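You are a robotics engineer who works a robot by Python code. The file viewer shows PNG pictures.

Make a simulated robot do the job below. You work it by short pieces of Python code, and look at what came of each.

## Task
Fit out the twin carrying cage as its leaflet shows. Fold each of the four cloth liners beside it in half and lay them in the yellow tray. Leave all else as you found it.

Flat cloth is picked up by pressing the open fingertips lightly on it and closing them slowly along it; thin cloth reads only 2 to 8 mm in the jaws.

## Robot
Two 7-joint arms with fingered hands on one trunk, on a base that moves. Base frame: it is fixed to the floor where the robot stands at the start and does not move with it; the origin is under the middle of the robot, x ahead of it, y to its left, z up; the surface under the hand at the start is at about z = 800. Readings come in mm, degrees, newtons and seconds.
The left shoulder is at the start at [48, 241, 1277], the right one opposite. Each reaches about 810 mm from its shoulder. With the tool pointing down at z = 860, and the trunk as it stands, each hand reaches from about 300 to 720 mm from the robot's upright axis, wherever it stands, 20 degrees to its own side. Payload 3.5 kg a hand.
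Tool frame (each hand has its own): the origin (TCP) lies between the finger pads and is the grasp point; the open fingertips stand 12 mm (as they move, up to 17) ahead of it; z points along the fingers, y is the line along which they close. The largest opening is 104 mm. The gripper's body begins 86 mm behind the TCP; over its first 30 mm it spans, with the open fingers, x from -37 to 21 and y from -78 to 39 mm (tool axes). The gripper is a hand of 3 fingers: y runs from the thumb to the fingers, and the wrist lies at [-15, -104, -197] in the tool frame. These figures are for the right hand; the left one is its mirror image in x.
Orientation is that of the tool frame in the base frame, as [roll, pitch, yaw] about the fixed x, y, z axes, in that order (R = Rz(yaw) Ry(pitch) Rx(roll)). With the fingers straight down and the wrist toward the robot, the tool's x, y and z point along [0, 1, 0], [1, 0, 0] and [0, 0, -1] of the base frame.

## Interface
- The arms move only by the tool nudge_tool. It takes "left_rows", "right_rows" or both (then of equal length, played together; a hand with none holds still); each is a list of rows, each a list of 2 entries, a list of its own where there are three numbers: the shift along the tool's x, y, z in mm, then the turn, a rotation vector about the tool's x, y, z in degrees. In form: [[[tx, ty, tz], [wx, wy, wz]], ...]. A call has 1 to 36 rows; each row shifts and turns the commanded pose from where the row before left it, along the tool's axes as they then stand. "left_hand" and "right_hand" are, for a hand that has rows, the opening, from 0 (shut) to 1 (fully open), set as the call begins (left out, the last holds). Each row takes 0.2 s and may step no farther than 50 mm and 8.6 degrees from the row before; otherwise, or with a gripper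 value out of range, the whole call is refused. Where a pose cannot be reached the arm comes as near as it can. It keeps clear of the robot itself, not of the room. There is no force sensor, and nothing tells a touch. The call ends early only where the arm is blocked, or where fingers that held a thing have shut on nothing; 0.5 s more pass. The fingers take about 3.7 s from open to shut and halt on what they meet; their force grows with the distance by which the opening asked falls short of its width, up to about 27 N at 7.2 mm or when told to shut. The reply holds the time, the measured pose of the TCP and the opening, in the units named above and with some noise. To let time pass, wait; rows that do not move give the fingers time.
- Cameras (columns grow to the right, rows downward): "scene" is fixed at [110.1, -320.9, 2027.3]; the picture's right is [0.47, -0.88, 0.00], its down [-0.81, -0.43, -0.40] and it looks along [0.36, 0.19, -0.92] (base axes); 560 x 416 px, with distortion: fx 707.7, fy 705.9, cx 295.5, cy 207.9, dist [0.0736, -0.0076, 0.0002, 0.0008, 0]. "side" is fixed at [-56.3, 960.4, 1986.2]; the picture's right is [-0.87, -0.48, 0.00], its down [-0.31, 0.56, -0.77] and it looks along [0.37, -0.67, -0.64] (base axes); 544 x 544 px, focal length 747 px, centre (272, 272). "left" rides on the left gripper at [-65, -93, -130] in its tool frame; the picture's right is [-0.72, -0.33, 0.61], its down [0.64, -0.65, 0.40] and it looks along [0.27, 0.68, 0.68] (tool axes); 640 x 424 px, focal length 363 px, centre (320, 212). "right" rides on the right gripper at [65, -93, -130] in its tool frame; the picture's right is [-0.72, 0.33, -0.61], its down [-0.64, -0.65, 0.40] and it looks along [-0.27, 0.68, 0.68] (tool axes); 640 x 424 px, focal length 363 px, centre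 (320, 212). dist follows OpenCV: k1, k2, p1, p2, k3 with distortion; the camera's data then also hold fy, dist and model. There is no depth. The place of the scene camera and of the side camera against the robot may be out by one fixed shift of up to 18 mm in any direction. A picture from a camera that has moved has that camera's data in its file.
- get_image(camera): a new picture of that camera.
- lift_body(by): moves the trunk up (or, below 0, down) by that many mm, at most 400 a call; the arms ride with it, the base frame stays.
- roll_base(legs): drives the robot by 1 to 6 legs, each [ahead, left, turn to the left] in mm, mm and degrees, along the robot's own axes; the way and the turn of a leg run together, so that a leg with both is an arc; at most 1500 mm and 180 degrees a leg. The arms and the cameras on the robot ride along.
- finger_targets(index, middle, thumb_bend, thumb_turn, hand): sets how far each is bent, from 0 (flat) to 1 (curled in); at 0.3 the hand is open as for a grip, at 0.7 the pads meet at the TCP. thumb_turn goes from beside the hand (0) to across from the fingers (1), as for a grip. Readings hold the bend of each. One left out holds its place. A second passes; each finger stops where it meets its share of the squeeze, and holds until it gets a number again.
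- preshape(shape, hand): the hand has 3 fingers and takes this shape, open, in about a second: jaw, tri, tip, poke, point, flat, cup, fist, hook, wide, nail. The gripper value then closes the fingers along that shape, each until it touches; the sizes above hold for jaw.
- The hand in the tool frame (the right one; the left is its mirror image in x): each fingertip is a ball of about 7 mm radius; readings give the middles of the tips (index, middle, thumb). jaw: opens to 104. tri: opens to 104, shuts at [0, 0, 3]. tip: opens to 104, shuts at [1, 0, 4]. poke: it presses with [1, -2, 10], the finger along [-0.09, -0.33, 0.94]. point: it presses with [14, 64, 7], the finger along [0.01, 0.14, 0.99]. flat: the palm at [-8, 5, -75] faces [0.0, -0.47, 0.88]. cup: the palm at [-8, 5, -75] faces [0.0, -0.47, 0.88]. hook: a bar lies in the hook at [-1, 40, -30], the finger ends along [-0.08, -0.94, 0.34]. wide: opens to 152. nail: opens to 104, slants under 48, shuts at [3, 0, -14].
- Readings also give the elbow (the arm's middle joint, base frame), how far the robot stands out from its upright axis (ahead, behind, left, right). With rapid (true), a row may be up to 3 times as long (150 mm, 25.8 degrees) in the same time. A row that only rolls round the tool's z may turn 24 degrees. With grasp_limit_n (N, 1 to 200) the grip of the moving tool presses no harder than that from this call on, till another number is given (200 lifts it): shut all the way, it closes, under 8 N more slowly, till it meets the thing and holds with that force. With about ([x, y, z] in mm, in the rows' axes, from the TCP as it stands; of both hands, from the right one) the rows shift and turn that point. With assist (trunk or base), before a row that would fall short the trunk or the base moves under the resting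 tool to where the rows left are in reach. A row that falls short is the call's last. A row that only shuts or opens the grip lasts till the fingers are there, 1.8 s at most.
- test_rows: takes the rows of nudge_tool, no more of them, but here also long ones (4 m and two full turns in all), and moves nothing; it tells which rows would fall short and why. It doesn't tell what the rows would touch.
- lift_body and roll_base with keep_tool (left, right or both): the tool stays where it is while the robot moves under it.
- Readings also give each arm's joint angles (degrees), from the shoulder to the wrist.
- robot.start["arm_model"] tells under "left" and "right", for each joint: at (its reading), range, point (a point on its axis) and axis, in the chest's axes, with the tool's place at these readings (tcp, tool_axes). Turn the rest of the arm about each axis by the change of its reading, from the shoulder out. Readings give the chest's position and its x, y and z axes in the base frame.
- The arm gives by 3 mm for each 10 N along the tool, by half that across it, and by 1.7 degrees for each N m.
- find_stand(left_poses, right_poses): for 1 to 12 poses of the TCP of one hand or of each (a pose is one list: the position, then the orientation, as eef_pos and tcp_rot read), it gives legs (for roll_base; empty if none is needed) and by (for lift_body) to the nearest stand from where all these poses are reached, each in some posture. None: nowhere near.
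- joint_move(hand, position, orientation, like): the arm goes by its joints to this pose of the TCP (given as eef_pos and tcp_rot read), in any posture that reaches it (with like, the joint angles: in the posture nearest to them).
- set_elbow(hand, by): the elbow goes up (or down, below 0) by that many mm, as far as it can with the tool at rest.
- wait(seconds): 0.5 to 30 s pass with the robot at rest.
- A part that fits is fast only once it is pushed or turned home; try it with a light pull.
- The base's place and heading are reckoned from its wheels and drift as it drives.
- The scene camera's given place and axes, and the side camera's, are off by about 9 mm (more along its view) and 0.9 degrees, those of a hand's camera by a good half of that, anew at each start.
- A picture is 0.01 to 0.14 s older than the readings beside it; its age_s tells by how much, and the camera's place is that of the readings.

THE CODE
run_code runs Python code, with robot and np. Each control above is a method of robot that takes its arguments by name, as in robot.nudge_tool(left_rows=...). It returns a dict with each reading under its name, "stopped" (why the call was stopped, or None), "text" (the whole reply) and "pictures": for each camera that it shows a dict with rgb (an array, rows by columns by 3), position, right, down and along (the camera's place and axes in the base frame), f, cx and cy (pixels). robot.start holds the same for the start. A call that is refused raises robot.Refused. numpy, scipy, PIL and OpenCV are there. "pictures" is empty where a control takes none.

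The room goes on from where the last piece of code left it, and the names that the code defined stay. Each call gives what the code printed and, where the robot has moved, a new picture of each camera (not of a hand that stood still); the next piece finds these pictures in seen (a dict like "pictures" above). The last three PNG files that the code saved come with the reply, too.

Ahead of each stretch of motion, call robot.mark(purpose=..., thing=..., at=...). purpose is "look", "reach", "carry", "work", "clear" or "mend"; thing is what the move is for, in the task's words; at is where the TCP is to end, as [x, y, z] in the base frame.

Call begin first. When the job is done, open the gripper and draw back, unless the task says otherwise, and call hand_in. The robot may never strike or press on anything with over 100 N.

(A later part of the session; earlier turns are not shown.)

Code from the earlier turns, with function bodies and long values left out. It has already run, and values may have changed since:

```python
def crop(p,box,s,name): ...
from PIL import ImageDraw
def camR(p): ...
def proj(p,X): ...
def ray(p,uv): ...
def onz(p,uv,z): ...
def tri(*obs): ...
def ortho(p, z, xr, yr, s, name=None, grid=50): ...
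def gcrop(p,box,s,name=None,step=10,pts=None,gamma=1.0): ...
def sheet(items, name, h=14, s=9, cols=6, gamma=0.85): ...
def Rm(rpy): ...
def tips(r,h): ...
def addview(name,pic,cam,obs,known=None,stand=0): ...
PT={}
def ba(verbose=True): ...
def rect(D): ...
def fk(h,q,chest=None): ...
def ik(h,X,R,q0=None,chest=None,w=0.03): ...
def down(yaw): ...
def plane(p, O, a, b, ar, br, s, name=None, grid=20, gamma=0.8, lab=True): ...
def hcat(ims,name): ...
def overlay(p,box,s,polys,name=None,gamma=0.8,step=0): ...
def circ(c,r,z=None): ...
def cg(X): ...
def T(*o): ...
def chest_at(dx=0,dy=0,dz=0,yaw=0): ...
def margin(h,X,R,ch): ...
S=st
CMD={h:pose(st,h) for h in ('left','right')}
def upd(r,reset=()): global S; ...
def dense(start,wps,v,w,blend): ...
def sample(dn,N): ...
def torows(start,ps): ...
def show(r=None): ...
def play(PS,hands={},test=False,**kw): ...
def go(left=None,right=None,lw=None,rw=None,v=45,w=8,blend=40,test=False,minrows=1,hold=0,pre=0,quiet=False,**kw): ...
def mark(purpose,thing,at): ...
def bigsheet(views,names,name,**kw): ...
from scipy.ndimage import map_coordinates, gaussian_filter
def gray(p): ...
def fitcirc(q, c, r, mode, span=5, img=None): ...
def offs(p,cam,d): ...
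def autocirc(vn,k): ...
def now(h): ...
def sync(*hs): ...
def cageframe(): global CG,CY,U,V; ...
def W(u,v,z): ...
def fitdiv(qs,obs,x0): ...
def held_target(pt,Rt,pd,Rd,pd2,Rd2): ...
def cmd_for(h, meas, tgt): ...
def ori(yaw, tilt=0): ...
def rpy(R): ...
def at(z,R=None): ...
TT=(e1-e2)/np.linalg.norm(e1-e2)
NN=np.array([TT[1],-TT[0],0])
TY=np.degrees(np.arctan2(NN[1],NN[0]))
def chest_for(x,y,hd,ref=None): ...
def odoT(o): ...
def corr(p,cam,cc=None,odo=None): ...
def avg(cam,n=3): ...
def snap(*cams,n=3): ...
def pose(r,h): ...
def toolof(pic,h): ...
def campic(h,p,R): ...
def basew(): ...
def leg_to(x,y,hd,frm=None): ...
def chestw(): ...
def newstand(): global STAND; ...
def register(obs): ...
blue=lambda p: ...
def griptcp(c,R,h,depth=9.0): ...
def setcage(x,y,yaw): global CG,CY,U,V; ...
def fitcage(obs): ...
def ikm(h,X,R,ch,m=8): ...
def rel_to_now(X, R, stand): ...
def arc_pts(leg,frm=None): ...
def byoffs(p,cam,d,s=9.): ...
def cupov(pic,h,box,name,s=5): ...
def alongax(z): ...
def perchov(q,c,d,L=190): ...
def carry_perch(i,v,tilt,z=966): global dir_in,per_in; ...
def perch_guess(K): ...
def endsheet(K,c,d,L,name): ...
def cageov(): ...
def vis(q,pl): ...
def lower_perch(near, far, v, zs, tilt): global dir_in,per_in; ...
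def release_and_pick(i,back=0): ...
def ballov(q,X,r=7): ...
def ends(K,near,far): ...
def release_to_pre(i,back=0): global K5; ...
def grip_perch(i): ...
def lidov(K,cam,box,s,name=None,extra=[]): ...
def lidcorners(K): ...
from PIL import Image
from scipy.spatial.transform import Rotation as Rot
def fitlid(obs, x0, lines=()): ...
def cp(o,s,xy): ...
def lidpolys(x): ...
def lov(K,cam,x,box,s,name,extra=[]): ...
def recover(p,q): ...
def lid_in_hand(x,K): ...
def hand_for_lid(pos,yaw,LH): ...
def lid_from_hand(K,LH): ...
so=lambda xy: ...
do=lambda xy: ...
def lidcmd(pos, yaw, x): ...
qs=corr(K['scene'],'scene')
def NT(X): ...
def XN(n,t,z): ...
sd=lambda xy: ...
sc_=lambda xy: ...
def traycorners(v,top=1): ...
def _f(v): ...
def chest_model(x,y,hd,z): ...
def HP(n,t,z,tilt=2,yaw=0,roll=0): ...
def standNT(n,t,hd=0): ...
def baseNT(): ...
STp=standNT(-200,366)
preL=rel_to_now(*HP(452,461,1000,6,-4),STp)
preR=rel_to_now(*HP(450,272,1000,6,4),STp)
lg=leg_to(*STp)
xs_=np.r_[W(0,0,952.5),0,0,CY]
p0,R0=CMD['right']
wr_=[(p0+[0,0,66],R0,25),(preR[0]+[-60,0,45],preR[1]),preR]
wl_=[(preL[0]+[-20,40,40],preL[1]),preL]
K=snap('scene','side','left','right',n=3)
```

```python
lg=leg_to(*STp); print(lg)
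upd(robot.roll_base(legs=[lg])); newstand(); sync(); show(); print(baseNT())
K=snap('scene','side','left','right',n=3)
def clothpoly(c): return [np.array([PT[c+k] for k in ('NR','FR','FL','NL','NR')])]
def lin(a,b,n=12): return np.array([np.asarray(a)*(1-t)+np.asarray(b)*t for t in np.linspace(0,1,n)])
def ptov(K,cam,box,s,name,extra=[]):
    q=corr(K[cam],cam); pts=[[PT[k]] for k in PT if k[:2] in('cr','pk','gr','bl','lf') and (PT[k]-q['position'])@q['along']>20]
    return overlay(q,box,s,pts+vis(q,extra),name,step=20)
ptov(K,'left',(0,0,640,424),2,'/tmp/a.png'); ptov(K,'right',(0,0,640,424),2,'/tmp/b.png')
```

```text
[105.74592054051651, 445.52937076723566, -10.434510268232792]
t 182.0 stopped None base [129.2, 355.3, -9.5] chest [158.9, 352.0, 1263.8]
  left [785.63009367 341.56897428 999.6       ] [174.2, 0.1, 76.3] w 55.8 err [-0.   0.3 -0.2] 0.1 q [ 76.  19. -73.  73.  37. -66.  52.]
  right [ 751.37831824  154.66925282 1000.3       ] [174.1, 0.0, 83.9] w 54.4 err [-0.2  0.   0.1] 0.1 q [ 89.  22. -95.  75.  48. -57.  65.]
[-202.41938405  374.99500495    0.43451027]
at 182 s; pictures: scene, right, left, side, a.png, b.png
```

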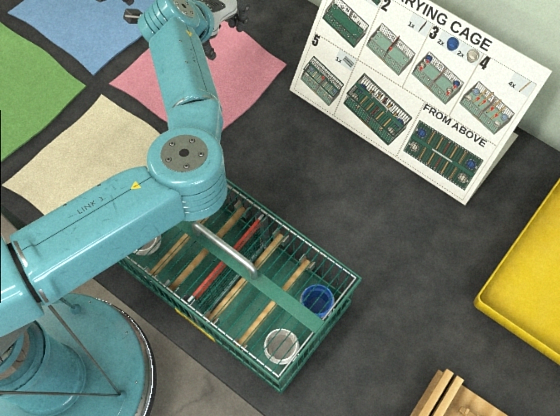

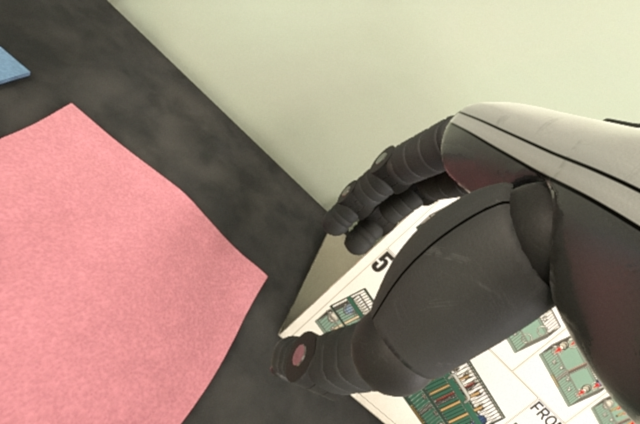

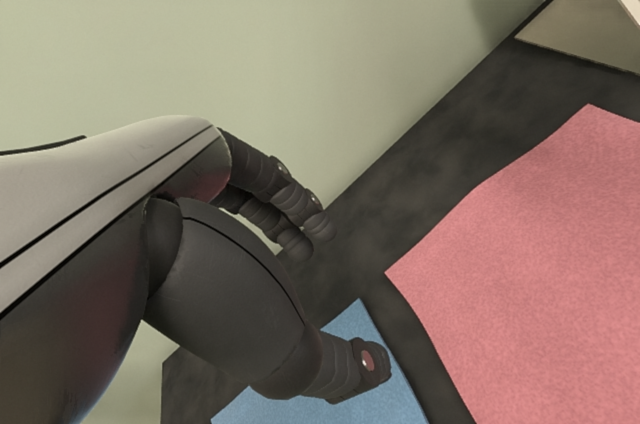

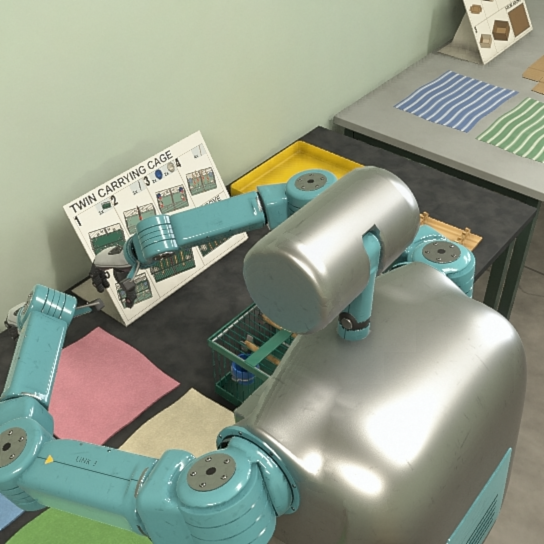

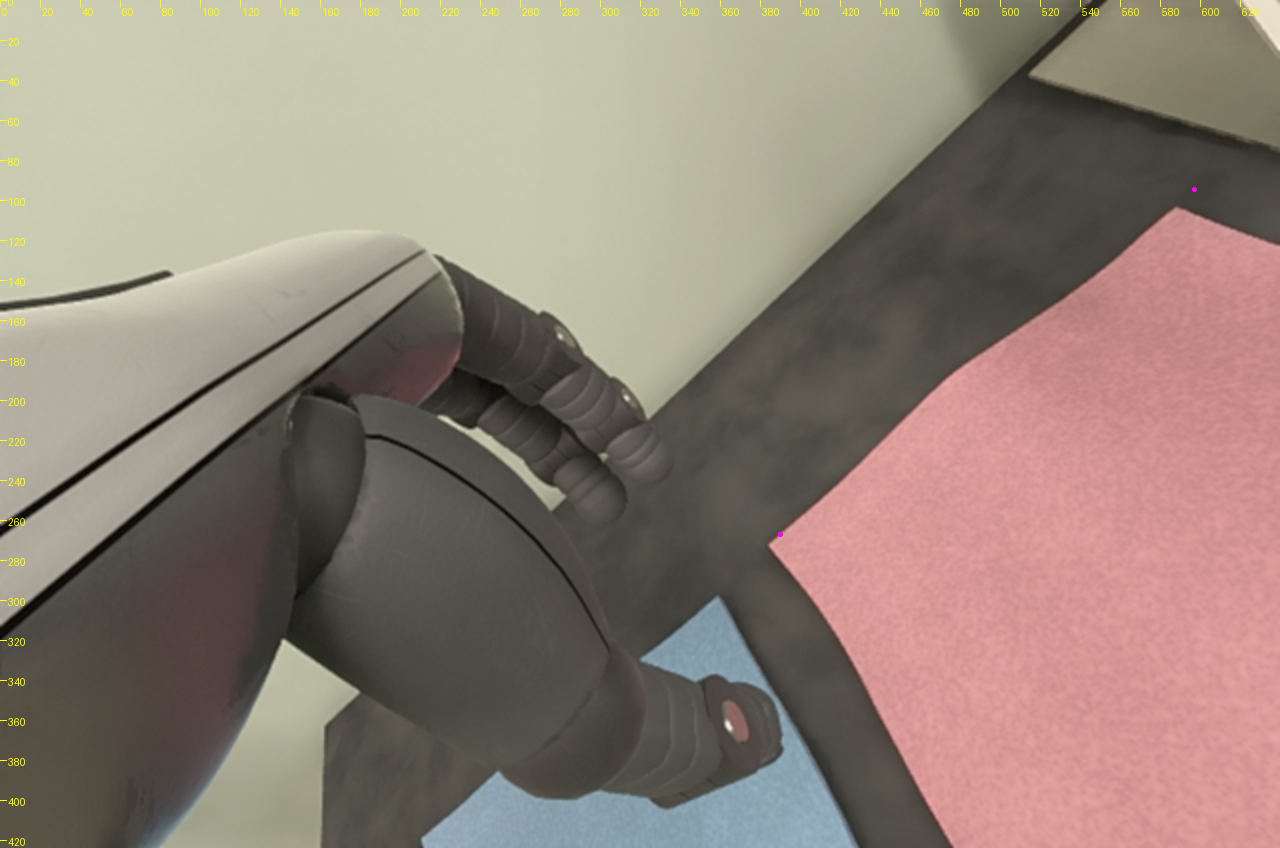

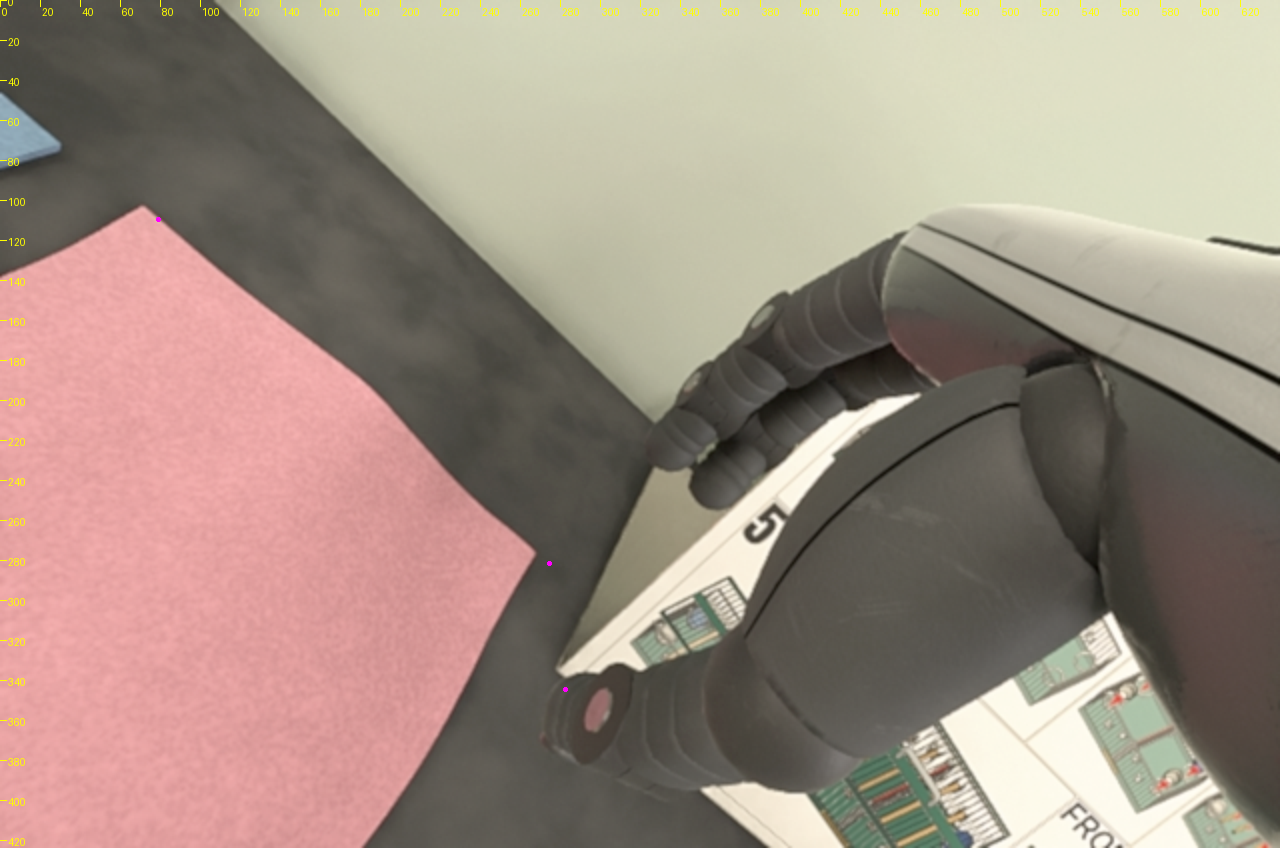

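```python
h2=lambda x,y:np.array([x/2,y/2])
register([(K['left'],'left',PT['pkFL'],h2(769,545)),(K['left'],'left',PT['pkFR'],h2(1177,207)),(K['right'],'right',PT['pkFL'],h2(143,206)),(K['right'],'right',PT['pkFR'],h2(536,552))])
print(baseNT())
ql_=corr(K['left'],'left'); qr_=corr(K['right'],'right')
for nm_,a_,b_ in (('pkFL',h2(769,545),h2(143,206)),('pkFR',h2(1177,207),h2(536,552)),('blFR',h2(719,596),h2(61,145))):
    X_,e_=tri((ql_,a_),(qr_,b_)); print(nm_,NT(X_).round(1),e_,NT(onz(ql_,a_,806.6)).round(1),NT(onz(qr_,b_,806.6)).round(1))
PT['blFR']=(onz(ql_,h2(719,596),806.6)+onz(qr_,h2(61,145),806.6))/2
print('table far-left corner',NT(onz(ql_,h2(326,726),803)))
KS=snap('scene',n=3)
hcat([plane(qs,XN(0,0,806.8),-TT,-NN,(-520,-210),(-610,-10),2,None,grid=20),plane(ql_,XN(0,0,806.8),-TT,-NN,(-520,-210),(-610,-10),2,None,grid=20)],'/tmp/a.png')
```

```text
odo [-3.16 -7.25 -0.09] res [-0.6  0.2  0.2 -1.2 -0.3 -0.9  0.3  0.5]
base [126.6 347.8  -9.6]
[-202.48106232  364.66492902    0.51293855]
pkFL [584.1 492.1 805.7] [array([0. , 0.1]), array([ 0.1, -0. ])] [583.6 491.8 806.6] [583.2 491.6 806.6]
pkFR [580.7 241.1 805.8] [array([-0.4, -0.4]), array([-0.3,  0.3])] [579.5 241.7 806.6] [580.6 241.2 806.6]
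blFR [580.6 532.  804.6] [array([0. , 0.1]), array([ 0.1, -0. ])] [579.2 531.3 806.6] [578.9 530.7 806.6]
table far-left corner [739.26679704 898.49674845 803.        ]
at 182 s; pictures: a.png
```

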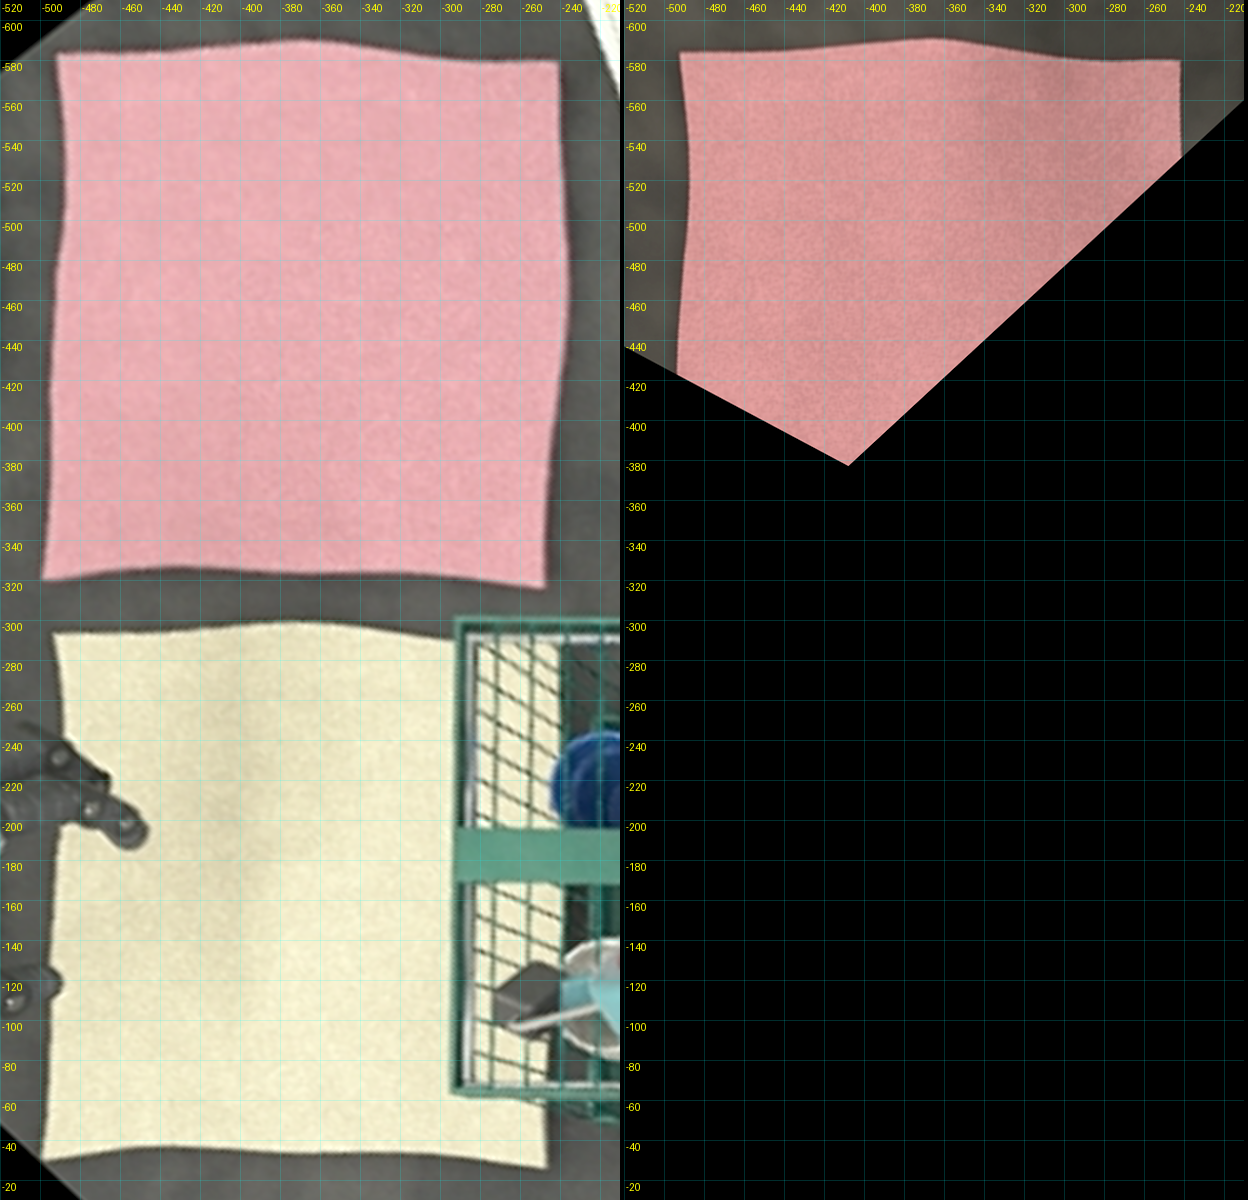

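```python
def trace(q,tr_,nr,axis='n'):
    ts=np.arange(*tr_,1.0); ns=np.arange(*nr,0.1); out=[]
    for t_ in ts:
        Xs=np.array([XN(n_,t_,806.6) if axis=='n' else XN(t_,n_,806.6) for n_ in ns]); uv_=proj(q,Xs)
        g_=map_coordinates(q['rgb'][...,0].astype(float),[uv_[:,1]-.5,uv_[:,0]-.5],order=1)
        lo,hi=g_[-10:].mean(),g_[:10].mean(); out.append(ns[0]+0.1*np.clip((g_-lo)/(hi-lo),0,1).sum())
    return ts,np.array(out)
ts,e1_=trace(ql_,(244,490),(572,598)); ts,e2_=trace(qr_,(244,490),(572,598))
im_=Image.new('RGB',(1300,700),'white'); d_=ImageDraw.Draw(im_)
from scipy.ndimage import gaussian_filter1d as g1
for e_,col in ((e1_,'red'),(e2_,'blue')):
    d_.line([((t_-240)*5,350-(v_-578)*22) for t_,v_ in zip(ts,e_)],fill=col)
    d_.line([((t_-240)*5,540-v_*700) for t_,v_ in zip(ts,g1(e_,2.0,order=1))],fill=col)
for t_ in range(240,500,20): d_.line([((t_-240)*5,0),((t_-240)*5,700)],fill=(220,220,220)); d_.text(((t_-240)*5,2),str(t_),fill='black')
im_.save('/tmp/a.png')
```

```text
at 182 s; pictures: a.png
```

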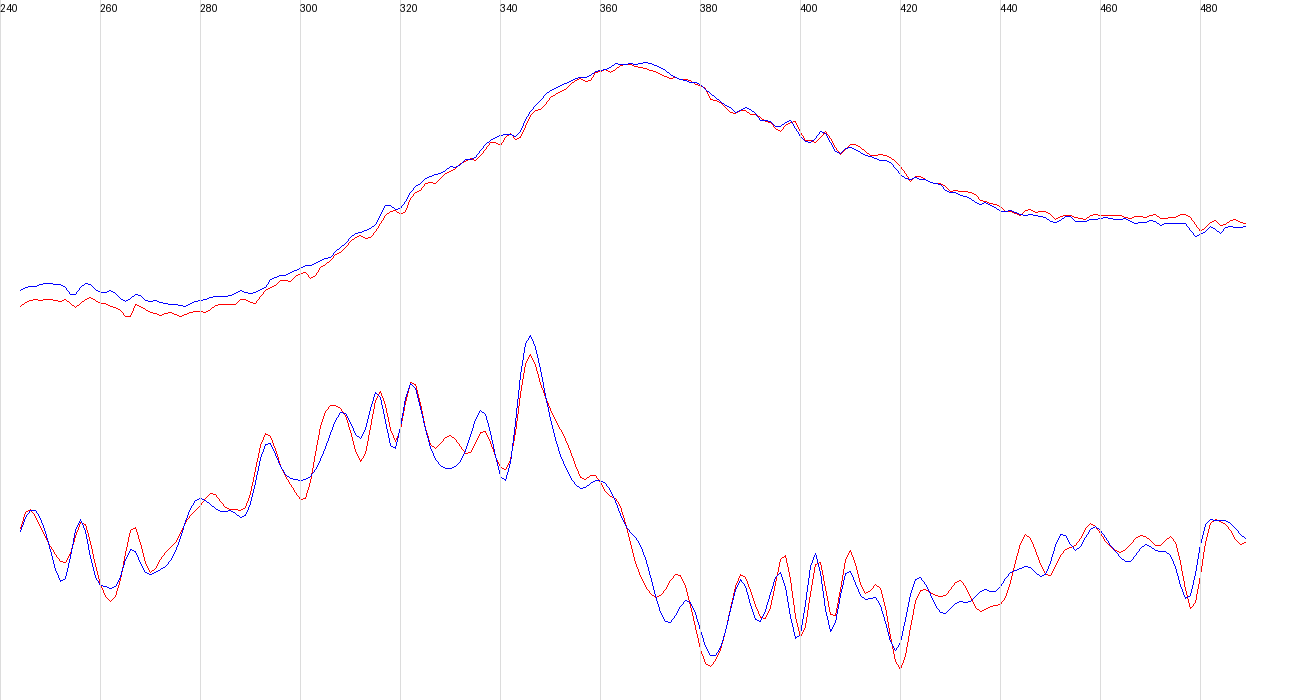

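```python
def pair(nL,tL,nR,tR,z,tilt=2,yaw=2,v=None):
    a=HP(nL,tL,z,tilt,-yaw); b=HP(nR,tR,z,tilt,yaw)
    return (a+(v,),b+(v,)) if v else (a,b)
def go2(prs,**kw): return go(left=[p[0] for p in prs],right=[p[1] for p in prs],**kw)
PK=(454,462,450.5,270)
mark('reach','pink liner',XN(450.5,270,816))
go2([pair(*PK,870),pair(*PK,826),pair(*PK,815.8,v=6)],blend=[20,3],lw=56,rw=56)
for h in('left','right'): print(h,NT(now(h)[0]).round(1),S[h+'_fingertips'],NT(tips(S,h)).round(1).tolist())
print(S['left_elbow'],S['right_elbow'])
```

```text
t 184.0 stopped None base [129.3, 355.6, -9.5] chest [158.7, 352.1, 1264.1]
  left [789.87272767 328.29981602 816.5       ] [178.0, -0.1, 77.9] w 55.8 err [-0.1 -0.2  0.7] 0.1 q [ 64.   2. -74.  32.  32. -39.  46.]
  right [752.0750824  140.25940012 816.4       ] [178.0, 0.1, 82.1] w 54.4 err [-0.8  0.2  0.6] 0.2 q [ 70.   7. -97.  40.  44. -38.  60.]
left [454.1 461.6 816.6] [[-5.7, 35.2, 5.3], [11.2, 35.0, 5.0], [1.3, -35.7, 3.0]] [[489.1, 454.8, 812.4], [489.5, 471.7, 812.7], [418.4, 464.4, 812.3]]
right [450.  270.  816.3] [[5.0, 34.5, 3.4], [-10.7, 35.3, 4.3], [-1.3, -36.5, 3.0]] [[484.1, 276.3, 814.2], [485.5, 260.6, 813.4], [413.4, 267.4, 812.1]]
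[474.0, 524.0, 1112.0] [408.0, 59.0, 1132.0]
at 184 s; pictures: scene, right, left, side
```

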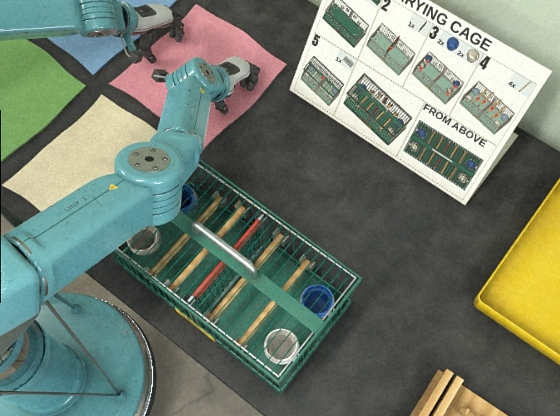

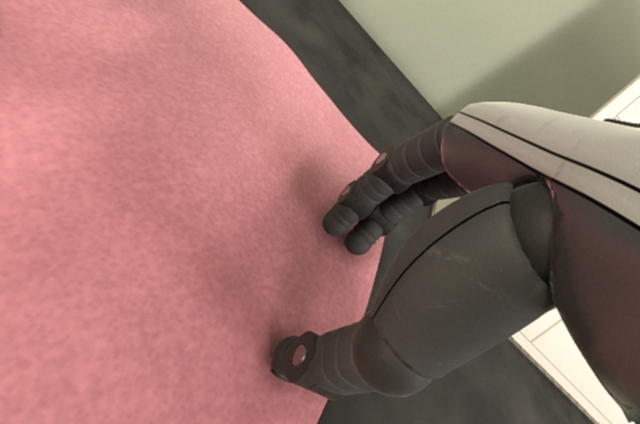

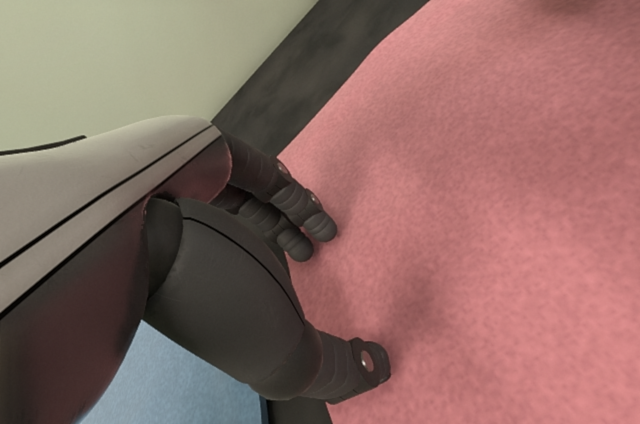

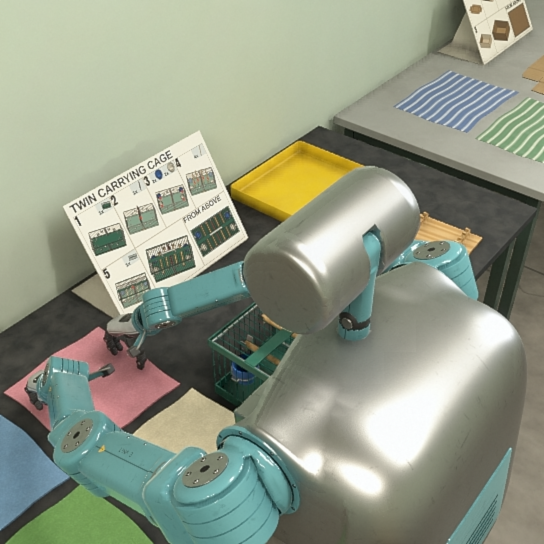

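```python
mark('work','pink liner',XN(450.5,270,815))
go2([pair(*PK,814.5)],lw=0,rw=0,hold=11,grasp_limit_n=27)
for h in('left','right'): print(h,NT(now(h)[0]).round(1),S[h+'_fingertips'],NT(tips(S,h)).round(1).tolist())
```

```text
t 187.0 stopped None base [129.3, 355.6, -9.5] chest [158.4, 352.1, 1264.0]
  left [789.97146144 327.49965876 816.2       ] [177.8, 0.0, 77.9] w 0.0 err [-0.  -1.   1.7] 0.2 q [ 64.   1. -74.  32.  32. -39.  45.]
  right [752.37460723 139.95892571 815.4       ] [178.1, 0.1, 82.0] w 0.0 err [-0.5 -0.1  0.9] 0.1 q [ 70.   6. -97.  39.  44. -37.  59.]
left [454.4 460.6 816.1] [[-6.2, -0.5, 2.8], [11.5, 0.5, 3.5], [1.4, -15.0, 2.4]] [[453.6, 454.8, 813.4], [455.2, 472.5, 812.7], [439.3, 462.9, 813.2]]
right [450.2 269.8 815.3] [[5.9, 2.0, 3.8], [-10.9, 0.7, 2.8], [0.3, -12.5, 4.2]] [[452.0, 275.7, 811.7], [451.2, 258.9, 812.6], [437.7, 269.6, 810.8]]
at 187 s; pictures: scene, right, left, side
```

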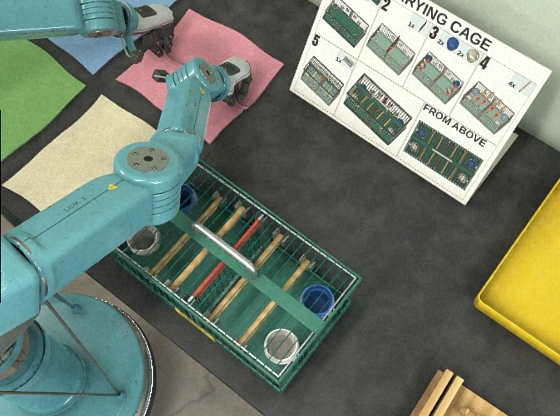

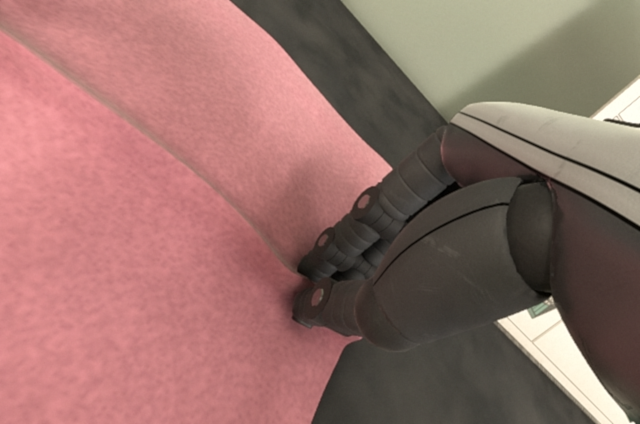

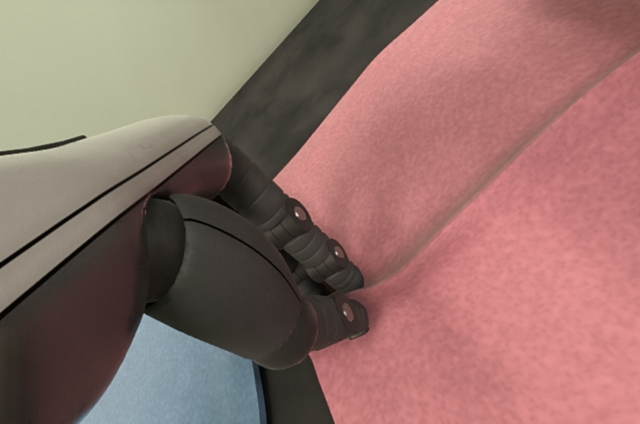

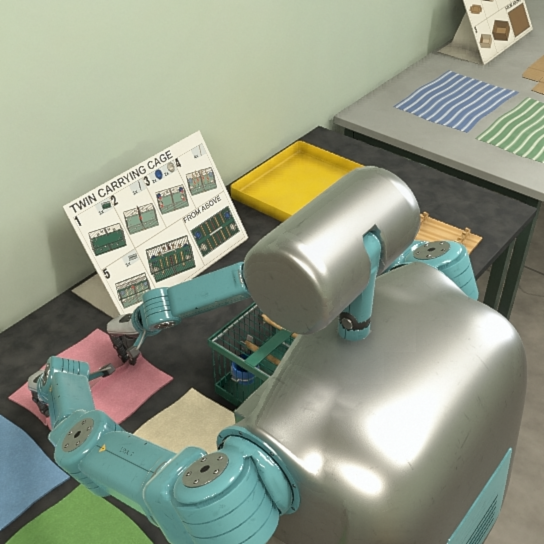

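```python
K=snap('scene','side','left','right',n=3)
hcat([gcrop(K['left'],(270,210,430,370),4,None,gamma=.7),gcrop(K['right'],(240,200,400,360),4,None,gamma=.7)],'/tmp/a.png')
hcat([plane(corr(K[c_],c_),XN(0,0,806.6),-TT,-NN,(-520,-210),(-610,-290),2,None,grid=20) for c_ in('scene','side')],'/tmp/b.png')
print(S['text'])
```

```text
time: 187.0
left_eef_pos: [792.6, 336.0, 816.2]
left_tcp_rot: [177.8, 0.0, 77.9]
left_width: 0.0
left_shape: jaw
left_bend: [0.71, 0.71, 0.65, 1.0]
left_fingertips: [[-6.2, -0.5, 2.8], [11.5, 0.5, 3.5], [1.4, -15.0, 2.4]]
left_joint angles: [63.7, 1.3, -74.1, 31.7, 32.4, -39.0, 45.4]
left_elbow: [473.0, 523.0, 1112.0]
right_eef_pos: [755.3, 148.4, 815.4]
right_tcp_rot: [178.1, 0.1, 82.0]
right_width: 0.0
right_shape: jaw
right_bend: [0.7, 0.72, 0.68, 1.0]
right_fingertips: [[5.9, 2.0, 3.8], [-10.9, 0.7, 2.8], [0.3, -12.5, 4.2]]
right_joint angles: [70.0, 6.5, -97.3, 39.2, 44.5, -37.2, 59.2]
right_elbow: [408.0, 61.0, 1132.0]
left joints allow a turn about the tool's z of: [10.0, -20.0]
right joints allow a turn about the tool's z of: [30.0, -10.0]
trunk travel left (down, up): [-358.0, 396.0]
robot x, y, heading: [129.3, 355.6, -9.5]
stands out: [700.0, 240.0, 300.0, 320.0]
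chest position: [158.4, 352.1, 1264.0]
chest axes: [[0.983, -0.1623, -0.0852], [0.1629, 0.9866, 0.0001], [0.084, -0.014, 0.9964]]
at 187 s; pictures: a.png, b.png
```

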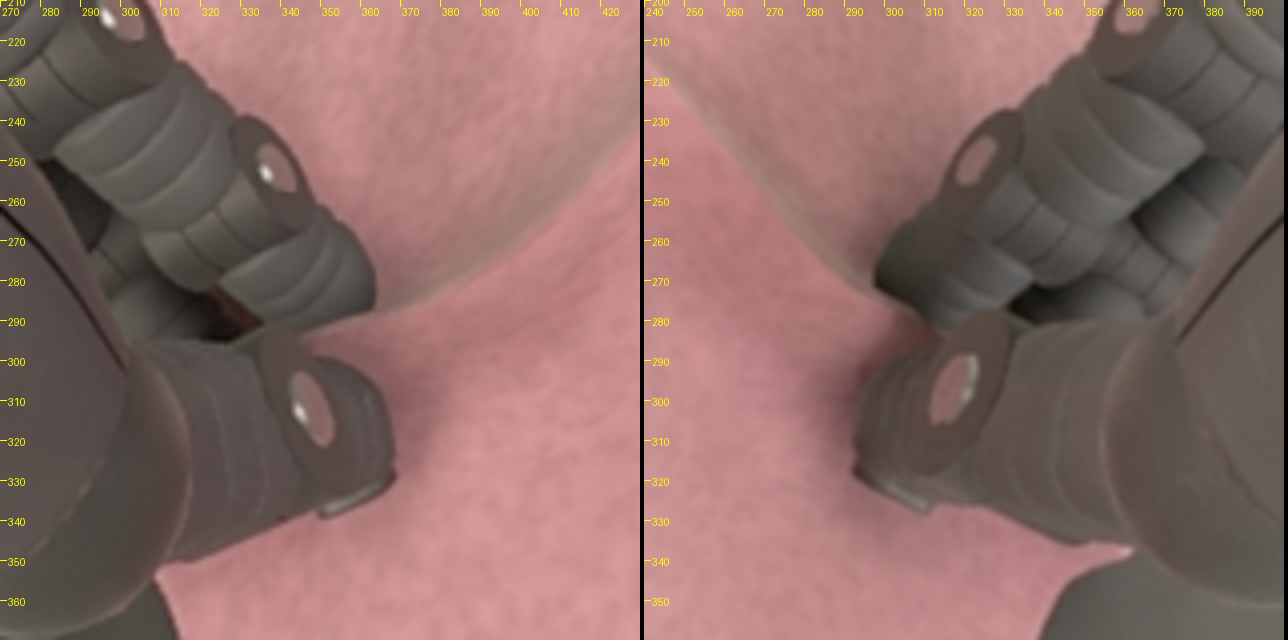

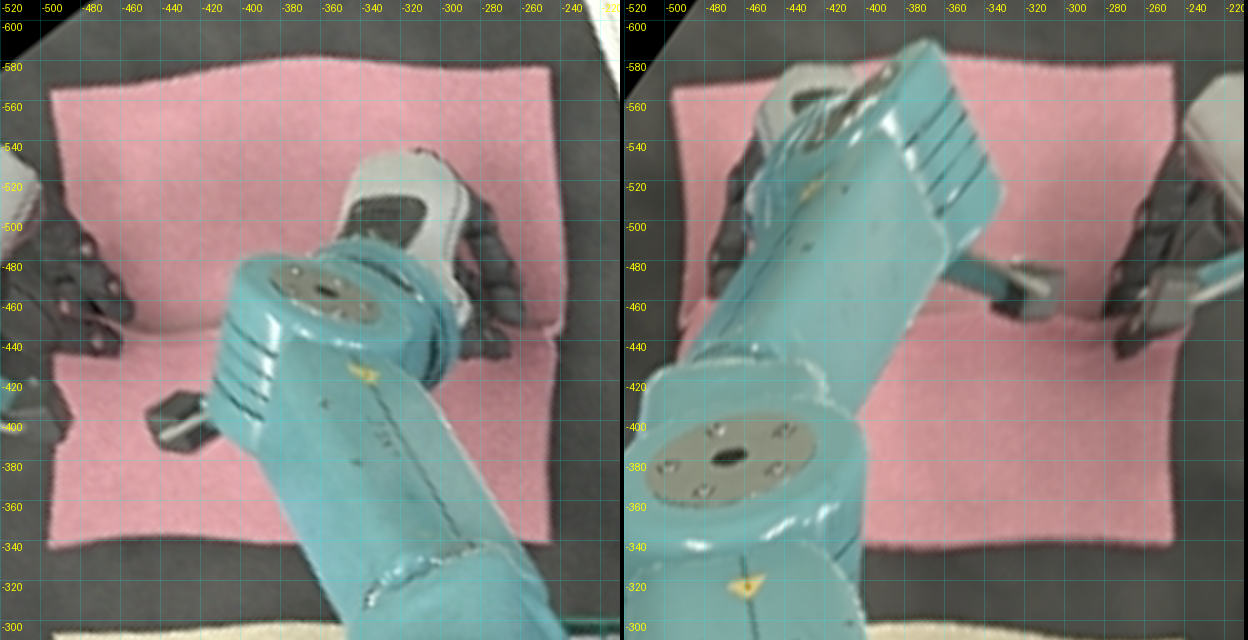

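```python
mark('mend','pink liner',XN(460,270,815))
go(right=[HP(451,270,821,1,2),HP(460,270,821,0,2)],rw=32,minrows=5,blend=2)
K=snap('scene','side','right',n=3)
hcat([plane(corr(K[c_],c_),XN(0,0,806.6),-TT,-NN,(-520,-210),(-610,-290),2,None,grid=20) for c_ in('scene','side')],'/tmp/b.png')
for h in('right',): print(h,NT(now(h)[0]).round(1),S[h+'_fingertips'],NT(tips(S,h)).round(1).tolist())
```

```text
t 188.4 stopped None base [129.3, 355.6, -9.5] chest [158.5, 352.1, 1264.1]
  left [789.87146157 327.49981702 816.2       ] [177.8, -0.1, 77.9] w 0.0 err [-0.1 -1.   1.7] 0.2 q [ 64.   1. -74.  32.  32. -39.  45.]
  right [761.57238003 138.54436729 821.2       ] [179.7, 0.0, 82.0] w 32.0 err [-0.6  0.1  0.2] 0.3 q [ 70.   3. -95.  30.  52. -36.  49.]
right [459.4 270.  821. ] [[6.3, 23.1, 4.3], [-10.5, 22.8, 4.2], [0.1, -24.1, 3.5]] [[482.2, 277.1, 817.0], [482.5, 260.3, 817.1], [435.3, 269.3, 817.6]]
at 189 s; pictures: scene, right, side, b.png
```

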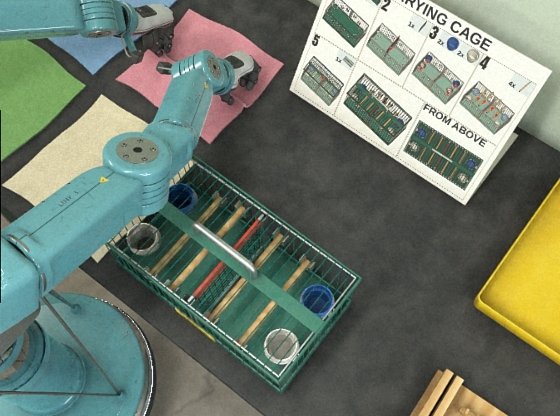

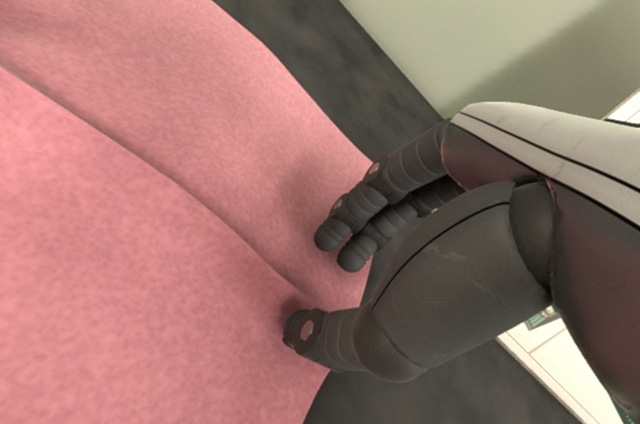

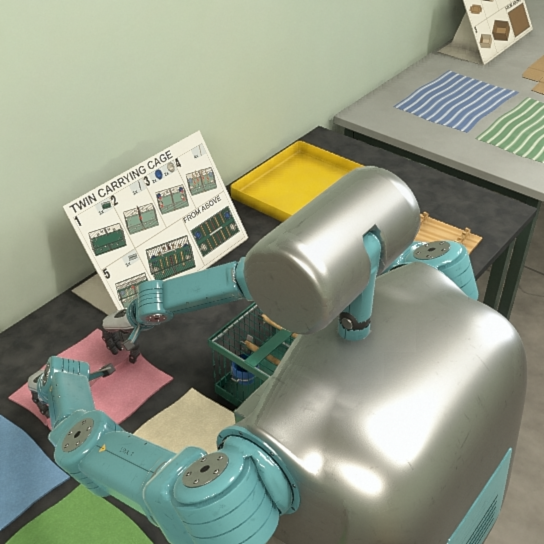

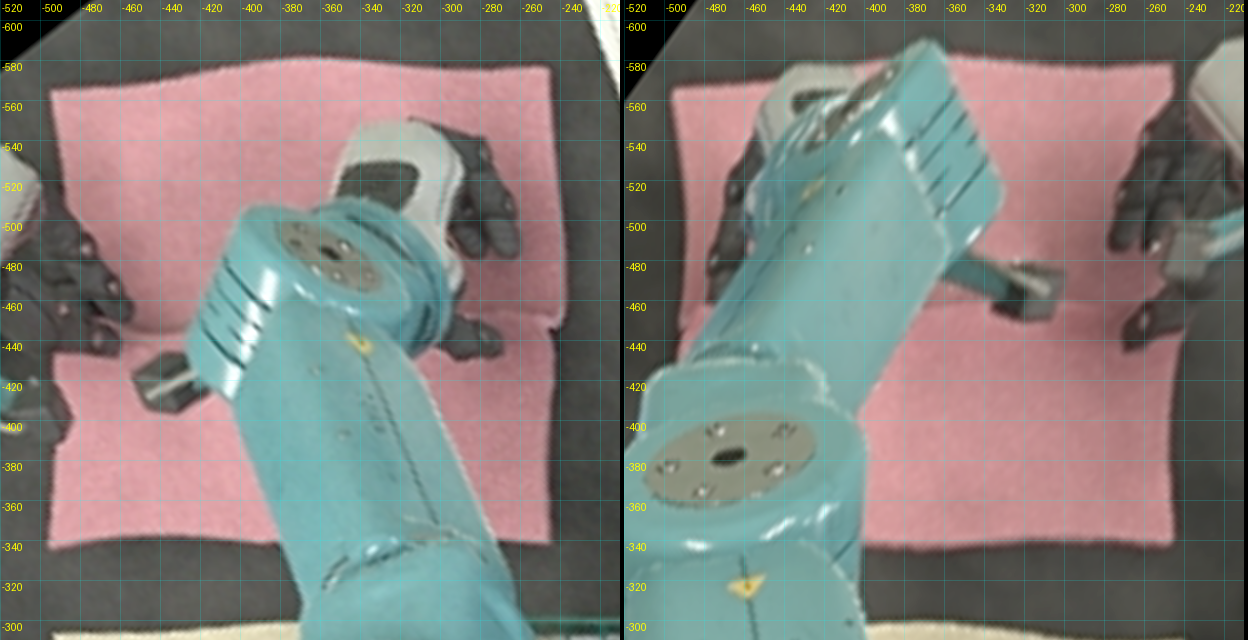

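```python
go(right=[HP(460,270,813.6,0,2)+(5,)],quiet=True)
print(NT(now('right')[0]).round(1),S['right_fingertips'],NT(tips(S,'right')).round(1).tolist())
go(right=[],rw=0,minrows=7,grasp_limit_n=27)
print(NT(now('right')[0]).round(1),S['right_fingertips'],NT(tips(S,'right')).round(1).tolist())
K=snap('scene','side','right',n=3)
hcat([plane(corr(K[c_],c_),XN(0,0,806.6),-TT,-NN,(-520,-210),(-610,-290),2,None,grid=20) for c_ in('scene','side')],'/tmp/b.png')
```

```text
[459.5 269.8 814.4] [[6.3, 23.1, 4.3], [-10.5, 22.8, 4.2], [0.1, -24.1, 3.5]] [[482.3, 277.0, 810.4], [482.6, 260.2, 810.5], [435.3, 269.2, 811.0]]
t 192.8 stopped None base [129.3, 355.6, -9.5] chest [158.1, 352.1, 1264.1]
  left [789.47130381 327.4004502  816.1       ] [177.8, 0.0, 77.9] w 0.0 err [-0.5 -1.1  1.6] 0.2 q [ 64.   1. -74.  32.  32. -39.  45.]
  right [761.37206376 138.34468406 815.1       ] [-179.9, 0.2, 82.0] w 0.0 err [-0.8 -0.1  1.5] 0.2 q [ 70.   0. -94.  25.  54. -35.  45.]
[459.2 269.8 814.9] [[7.4, 3.0, 4.5], [-6.7, 3.5, 4.5], [0.9, -15.0, 3.9]] [[461.9, 277.3, 810.6], [462.9, 263.2, 810.6], [444.2, 270.1, 811.2]]
at 193 s; pictures: scene, right, side, b.png
```

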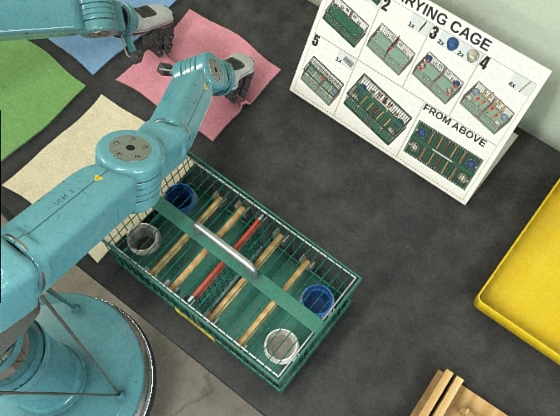

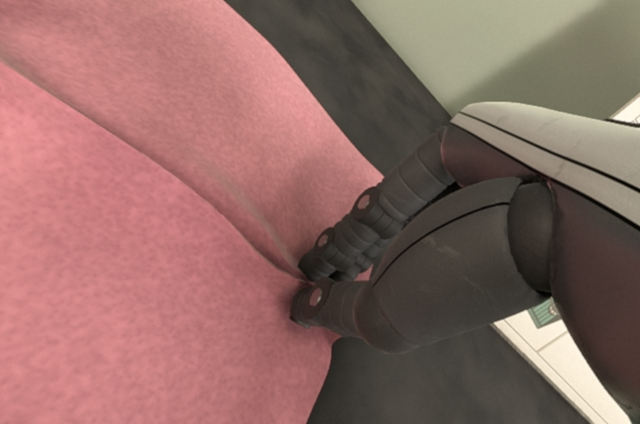

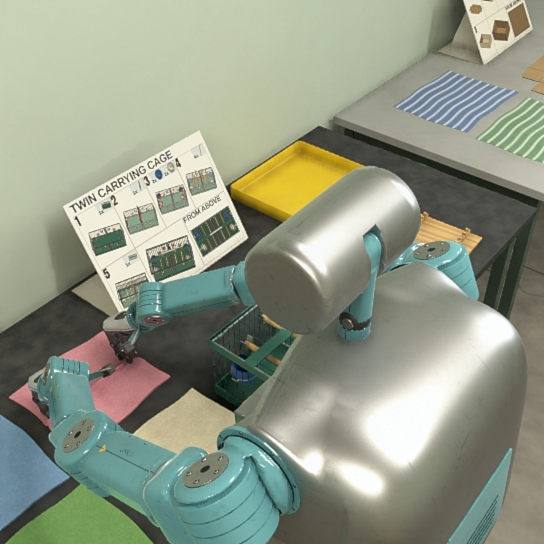

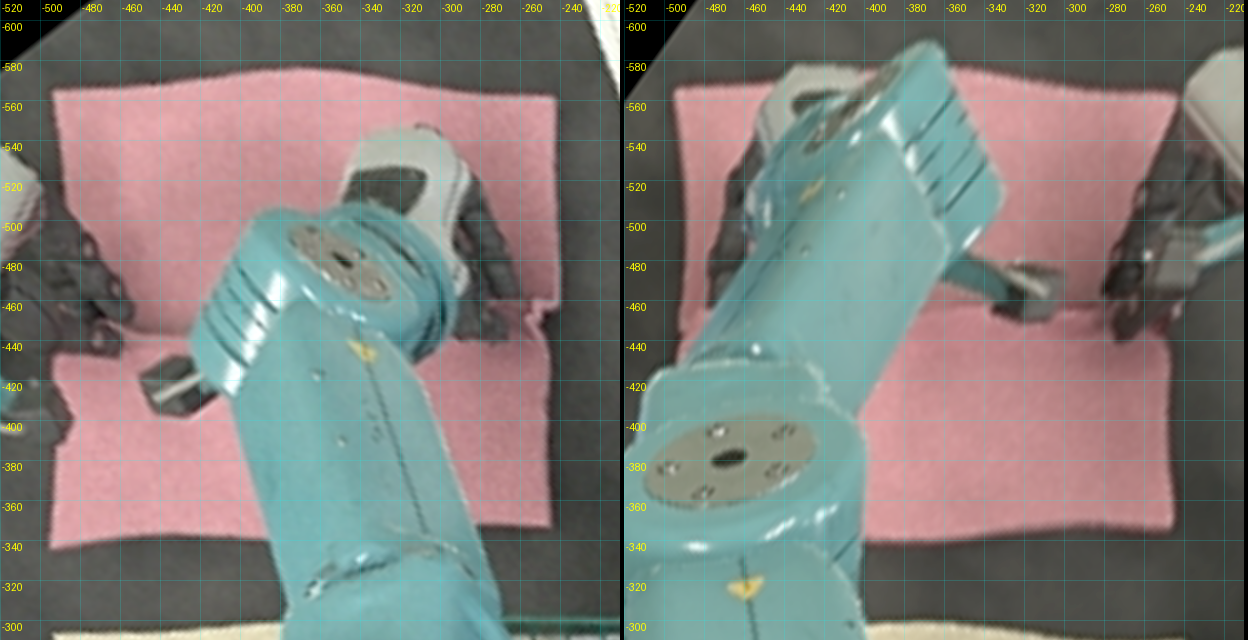

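```python
mark('work','pink liner',XN(455,270,1000))
PK2=(454,462,459,271)
go(left=[HP(454,462,835,2,-2)+(10,),HP(454,462,930,5,-2)+(24,),HP(450,462,1000,14,-2)+(30,)],
   right=[HP(460,270,835,1,2)+(10,),HP(457,271,930,5,2)+(24,),HP(450,271,1000,14,2)+(30,)],blend=[5,20])
print(S['left_fingertips'],S['right_fingertips'],S['left_elbow'],S['right_elbow'])
K=snap('scene','side','left','right',n=3)
hcat([gcrop(K['scene'],(100,0,300,170),4,None),gcrop(K['side'],(0,250,200,420),4,None)],'/tmp/a.png')
```

```text
t 195.3 stopped None base [129.3, 355.6, -9.5] chest [158.9, 352.0, 1264.3]
  left [ 785.87415704  329.2061454  1000.2       ] [166.0, -0.1, 77.8] w 0.0 err [-0.2 -0.   0.2] 0.2 q [ 73.  21. -74.  79.  25. -64.  61.]
  right [ 752.27666477  141.25908234 1000.4       ] [166.1, 0.1, 82.2] w 0.0 err [-0.3  0.1  0.4] 0.3 q [ 87.  24. -96.  81.  34. -58.  76.]
[[-6.2, -0.5, 2.8], [11.4, -1.2, 3.0], [0.5, -15.3, 3.8]] [[7.4, 3.0, 4.5], [-6.8, 4.1, 3.9], [0.6, -12.7, 3.2]] [501.0, 623.0, 1160.0] [404.0, -31.0, 1220.0]
at 197 s; pictures: scene, right, left, side, a.png
```

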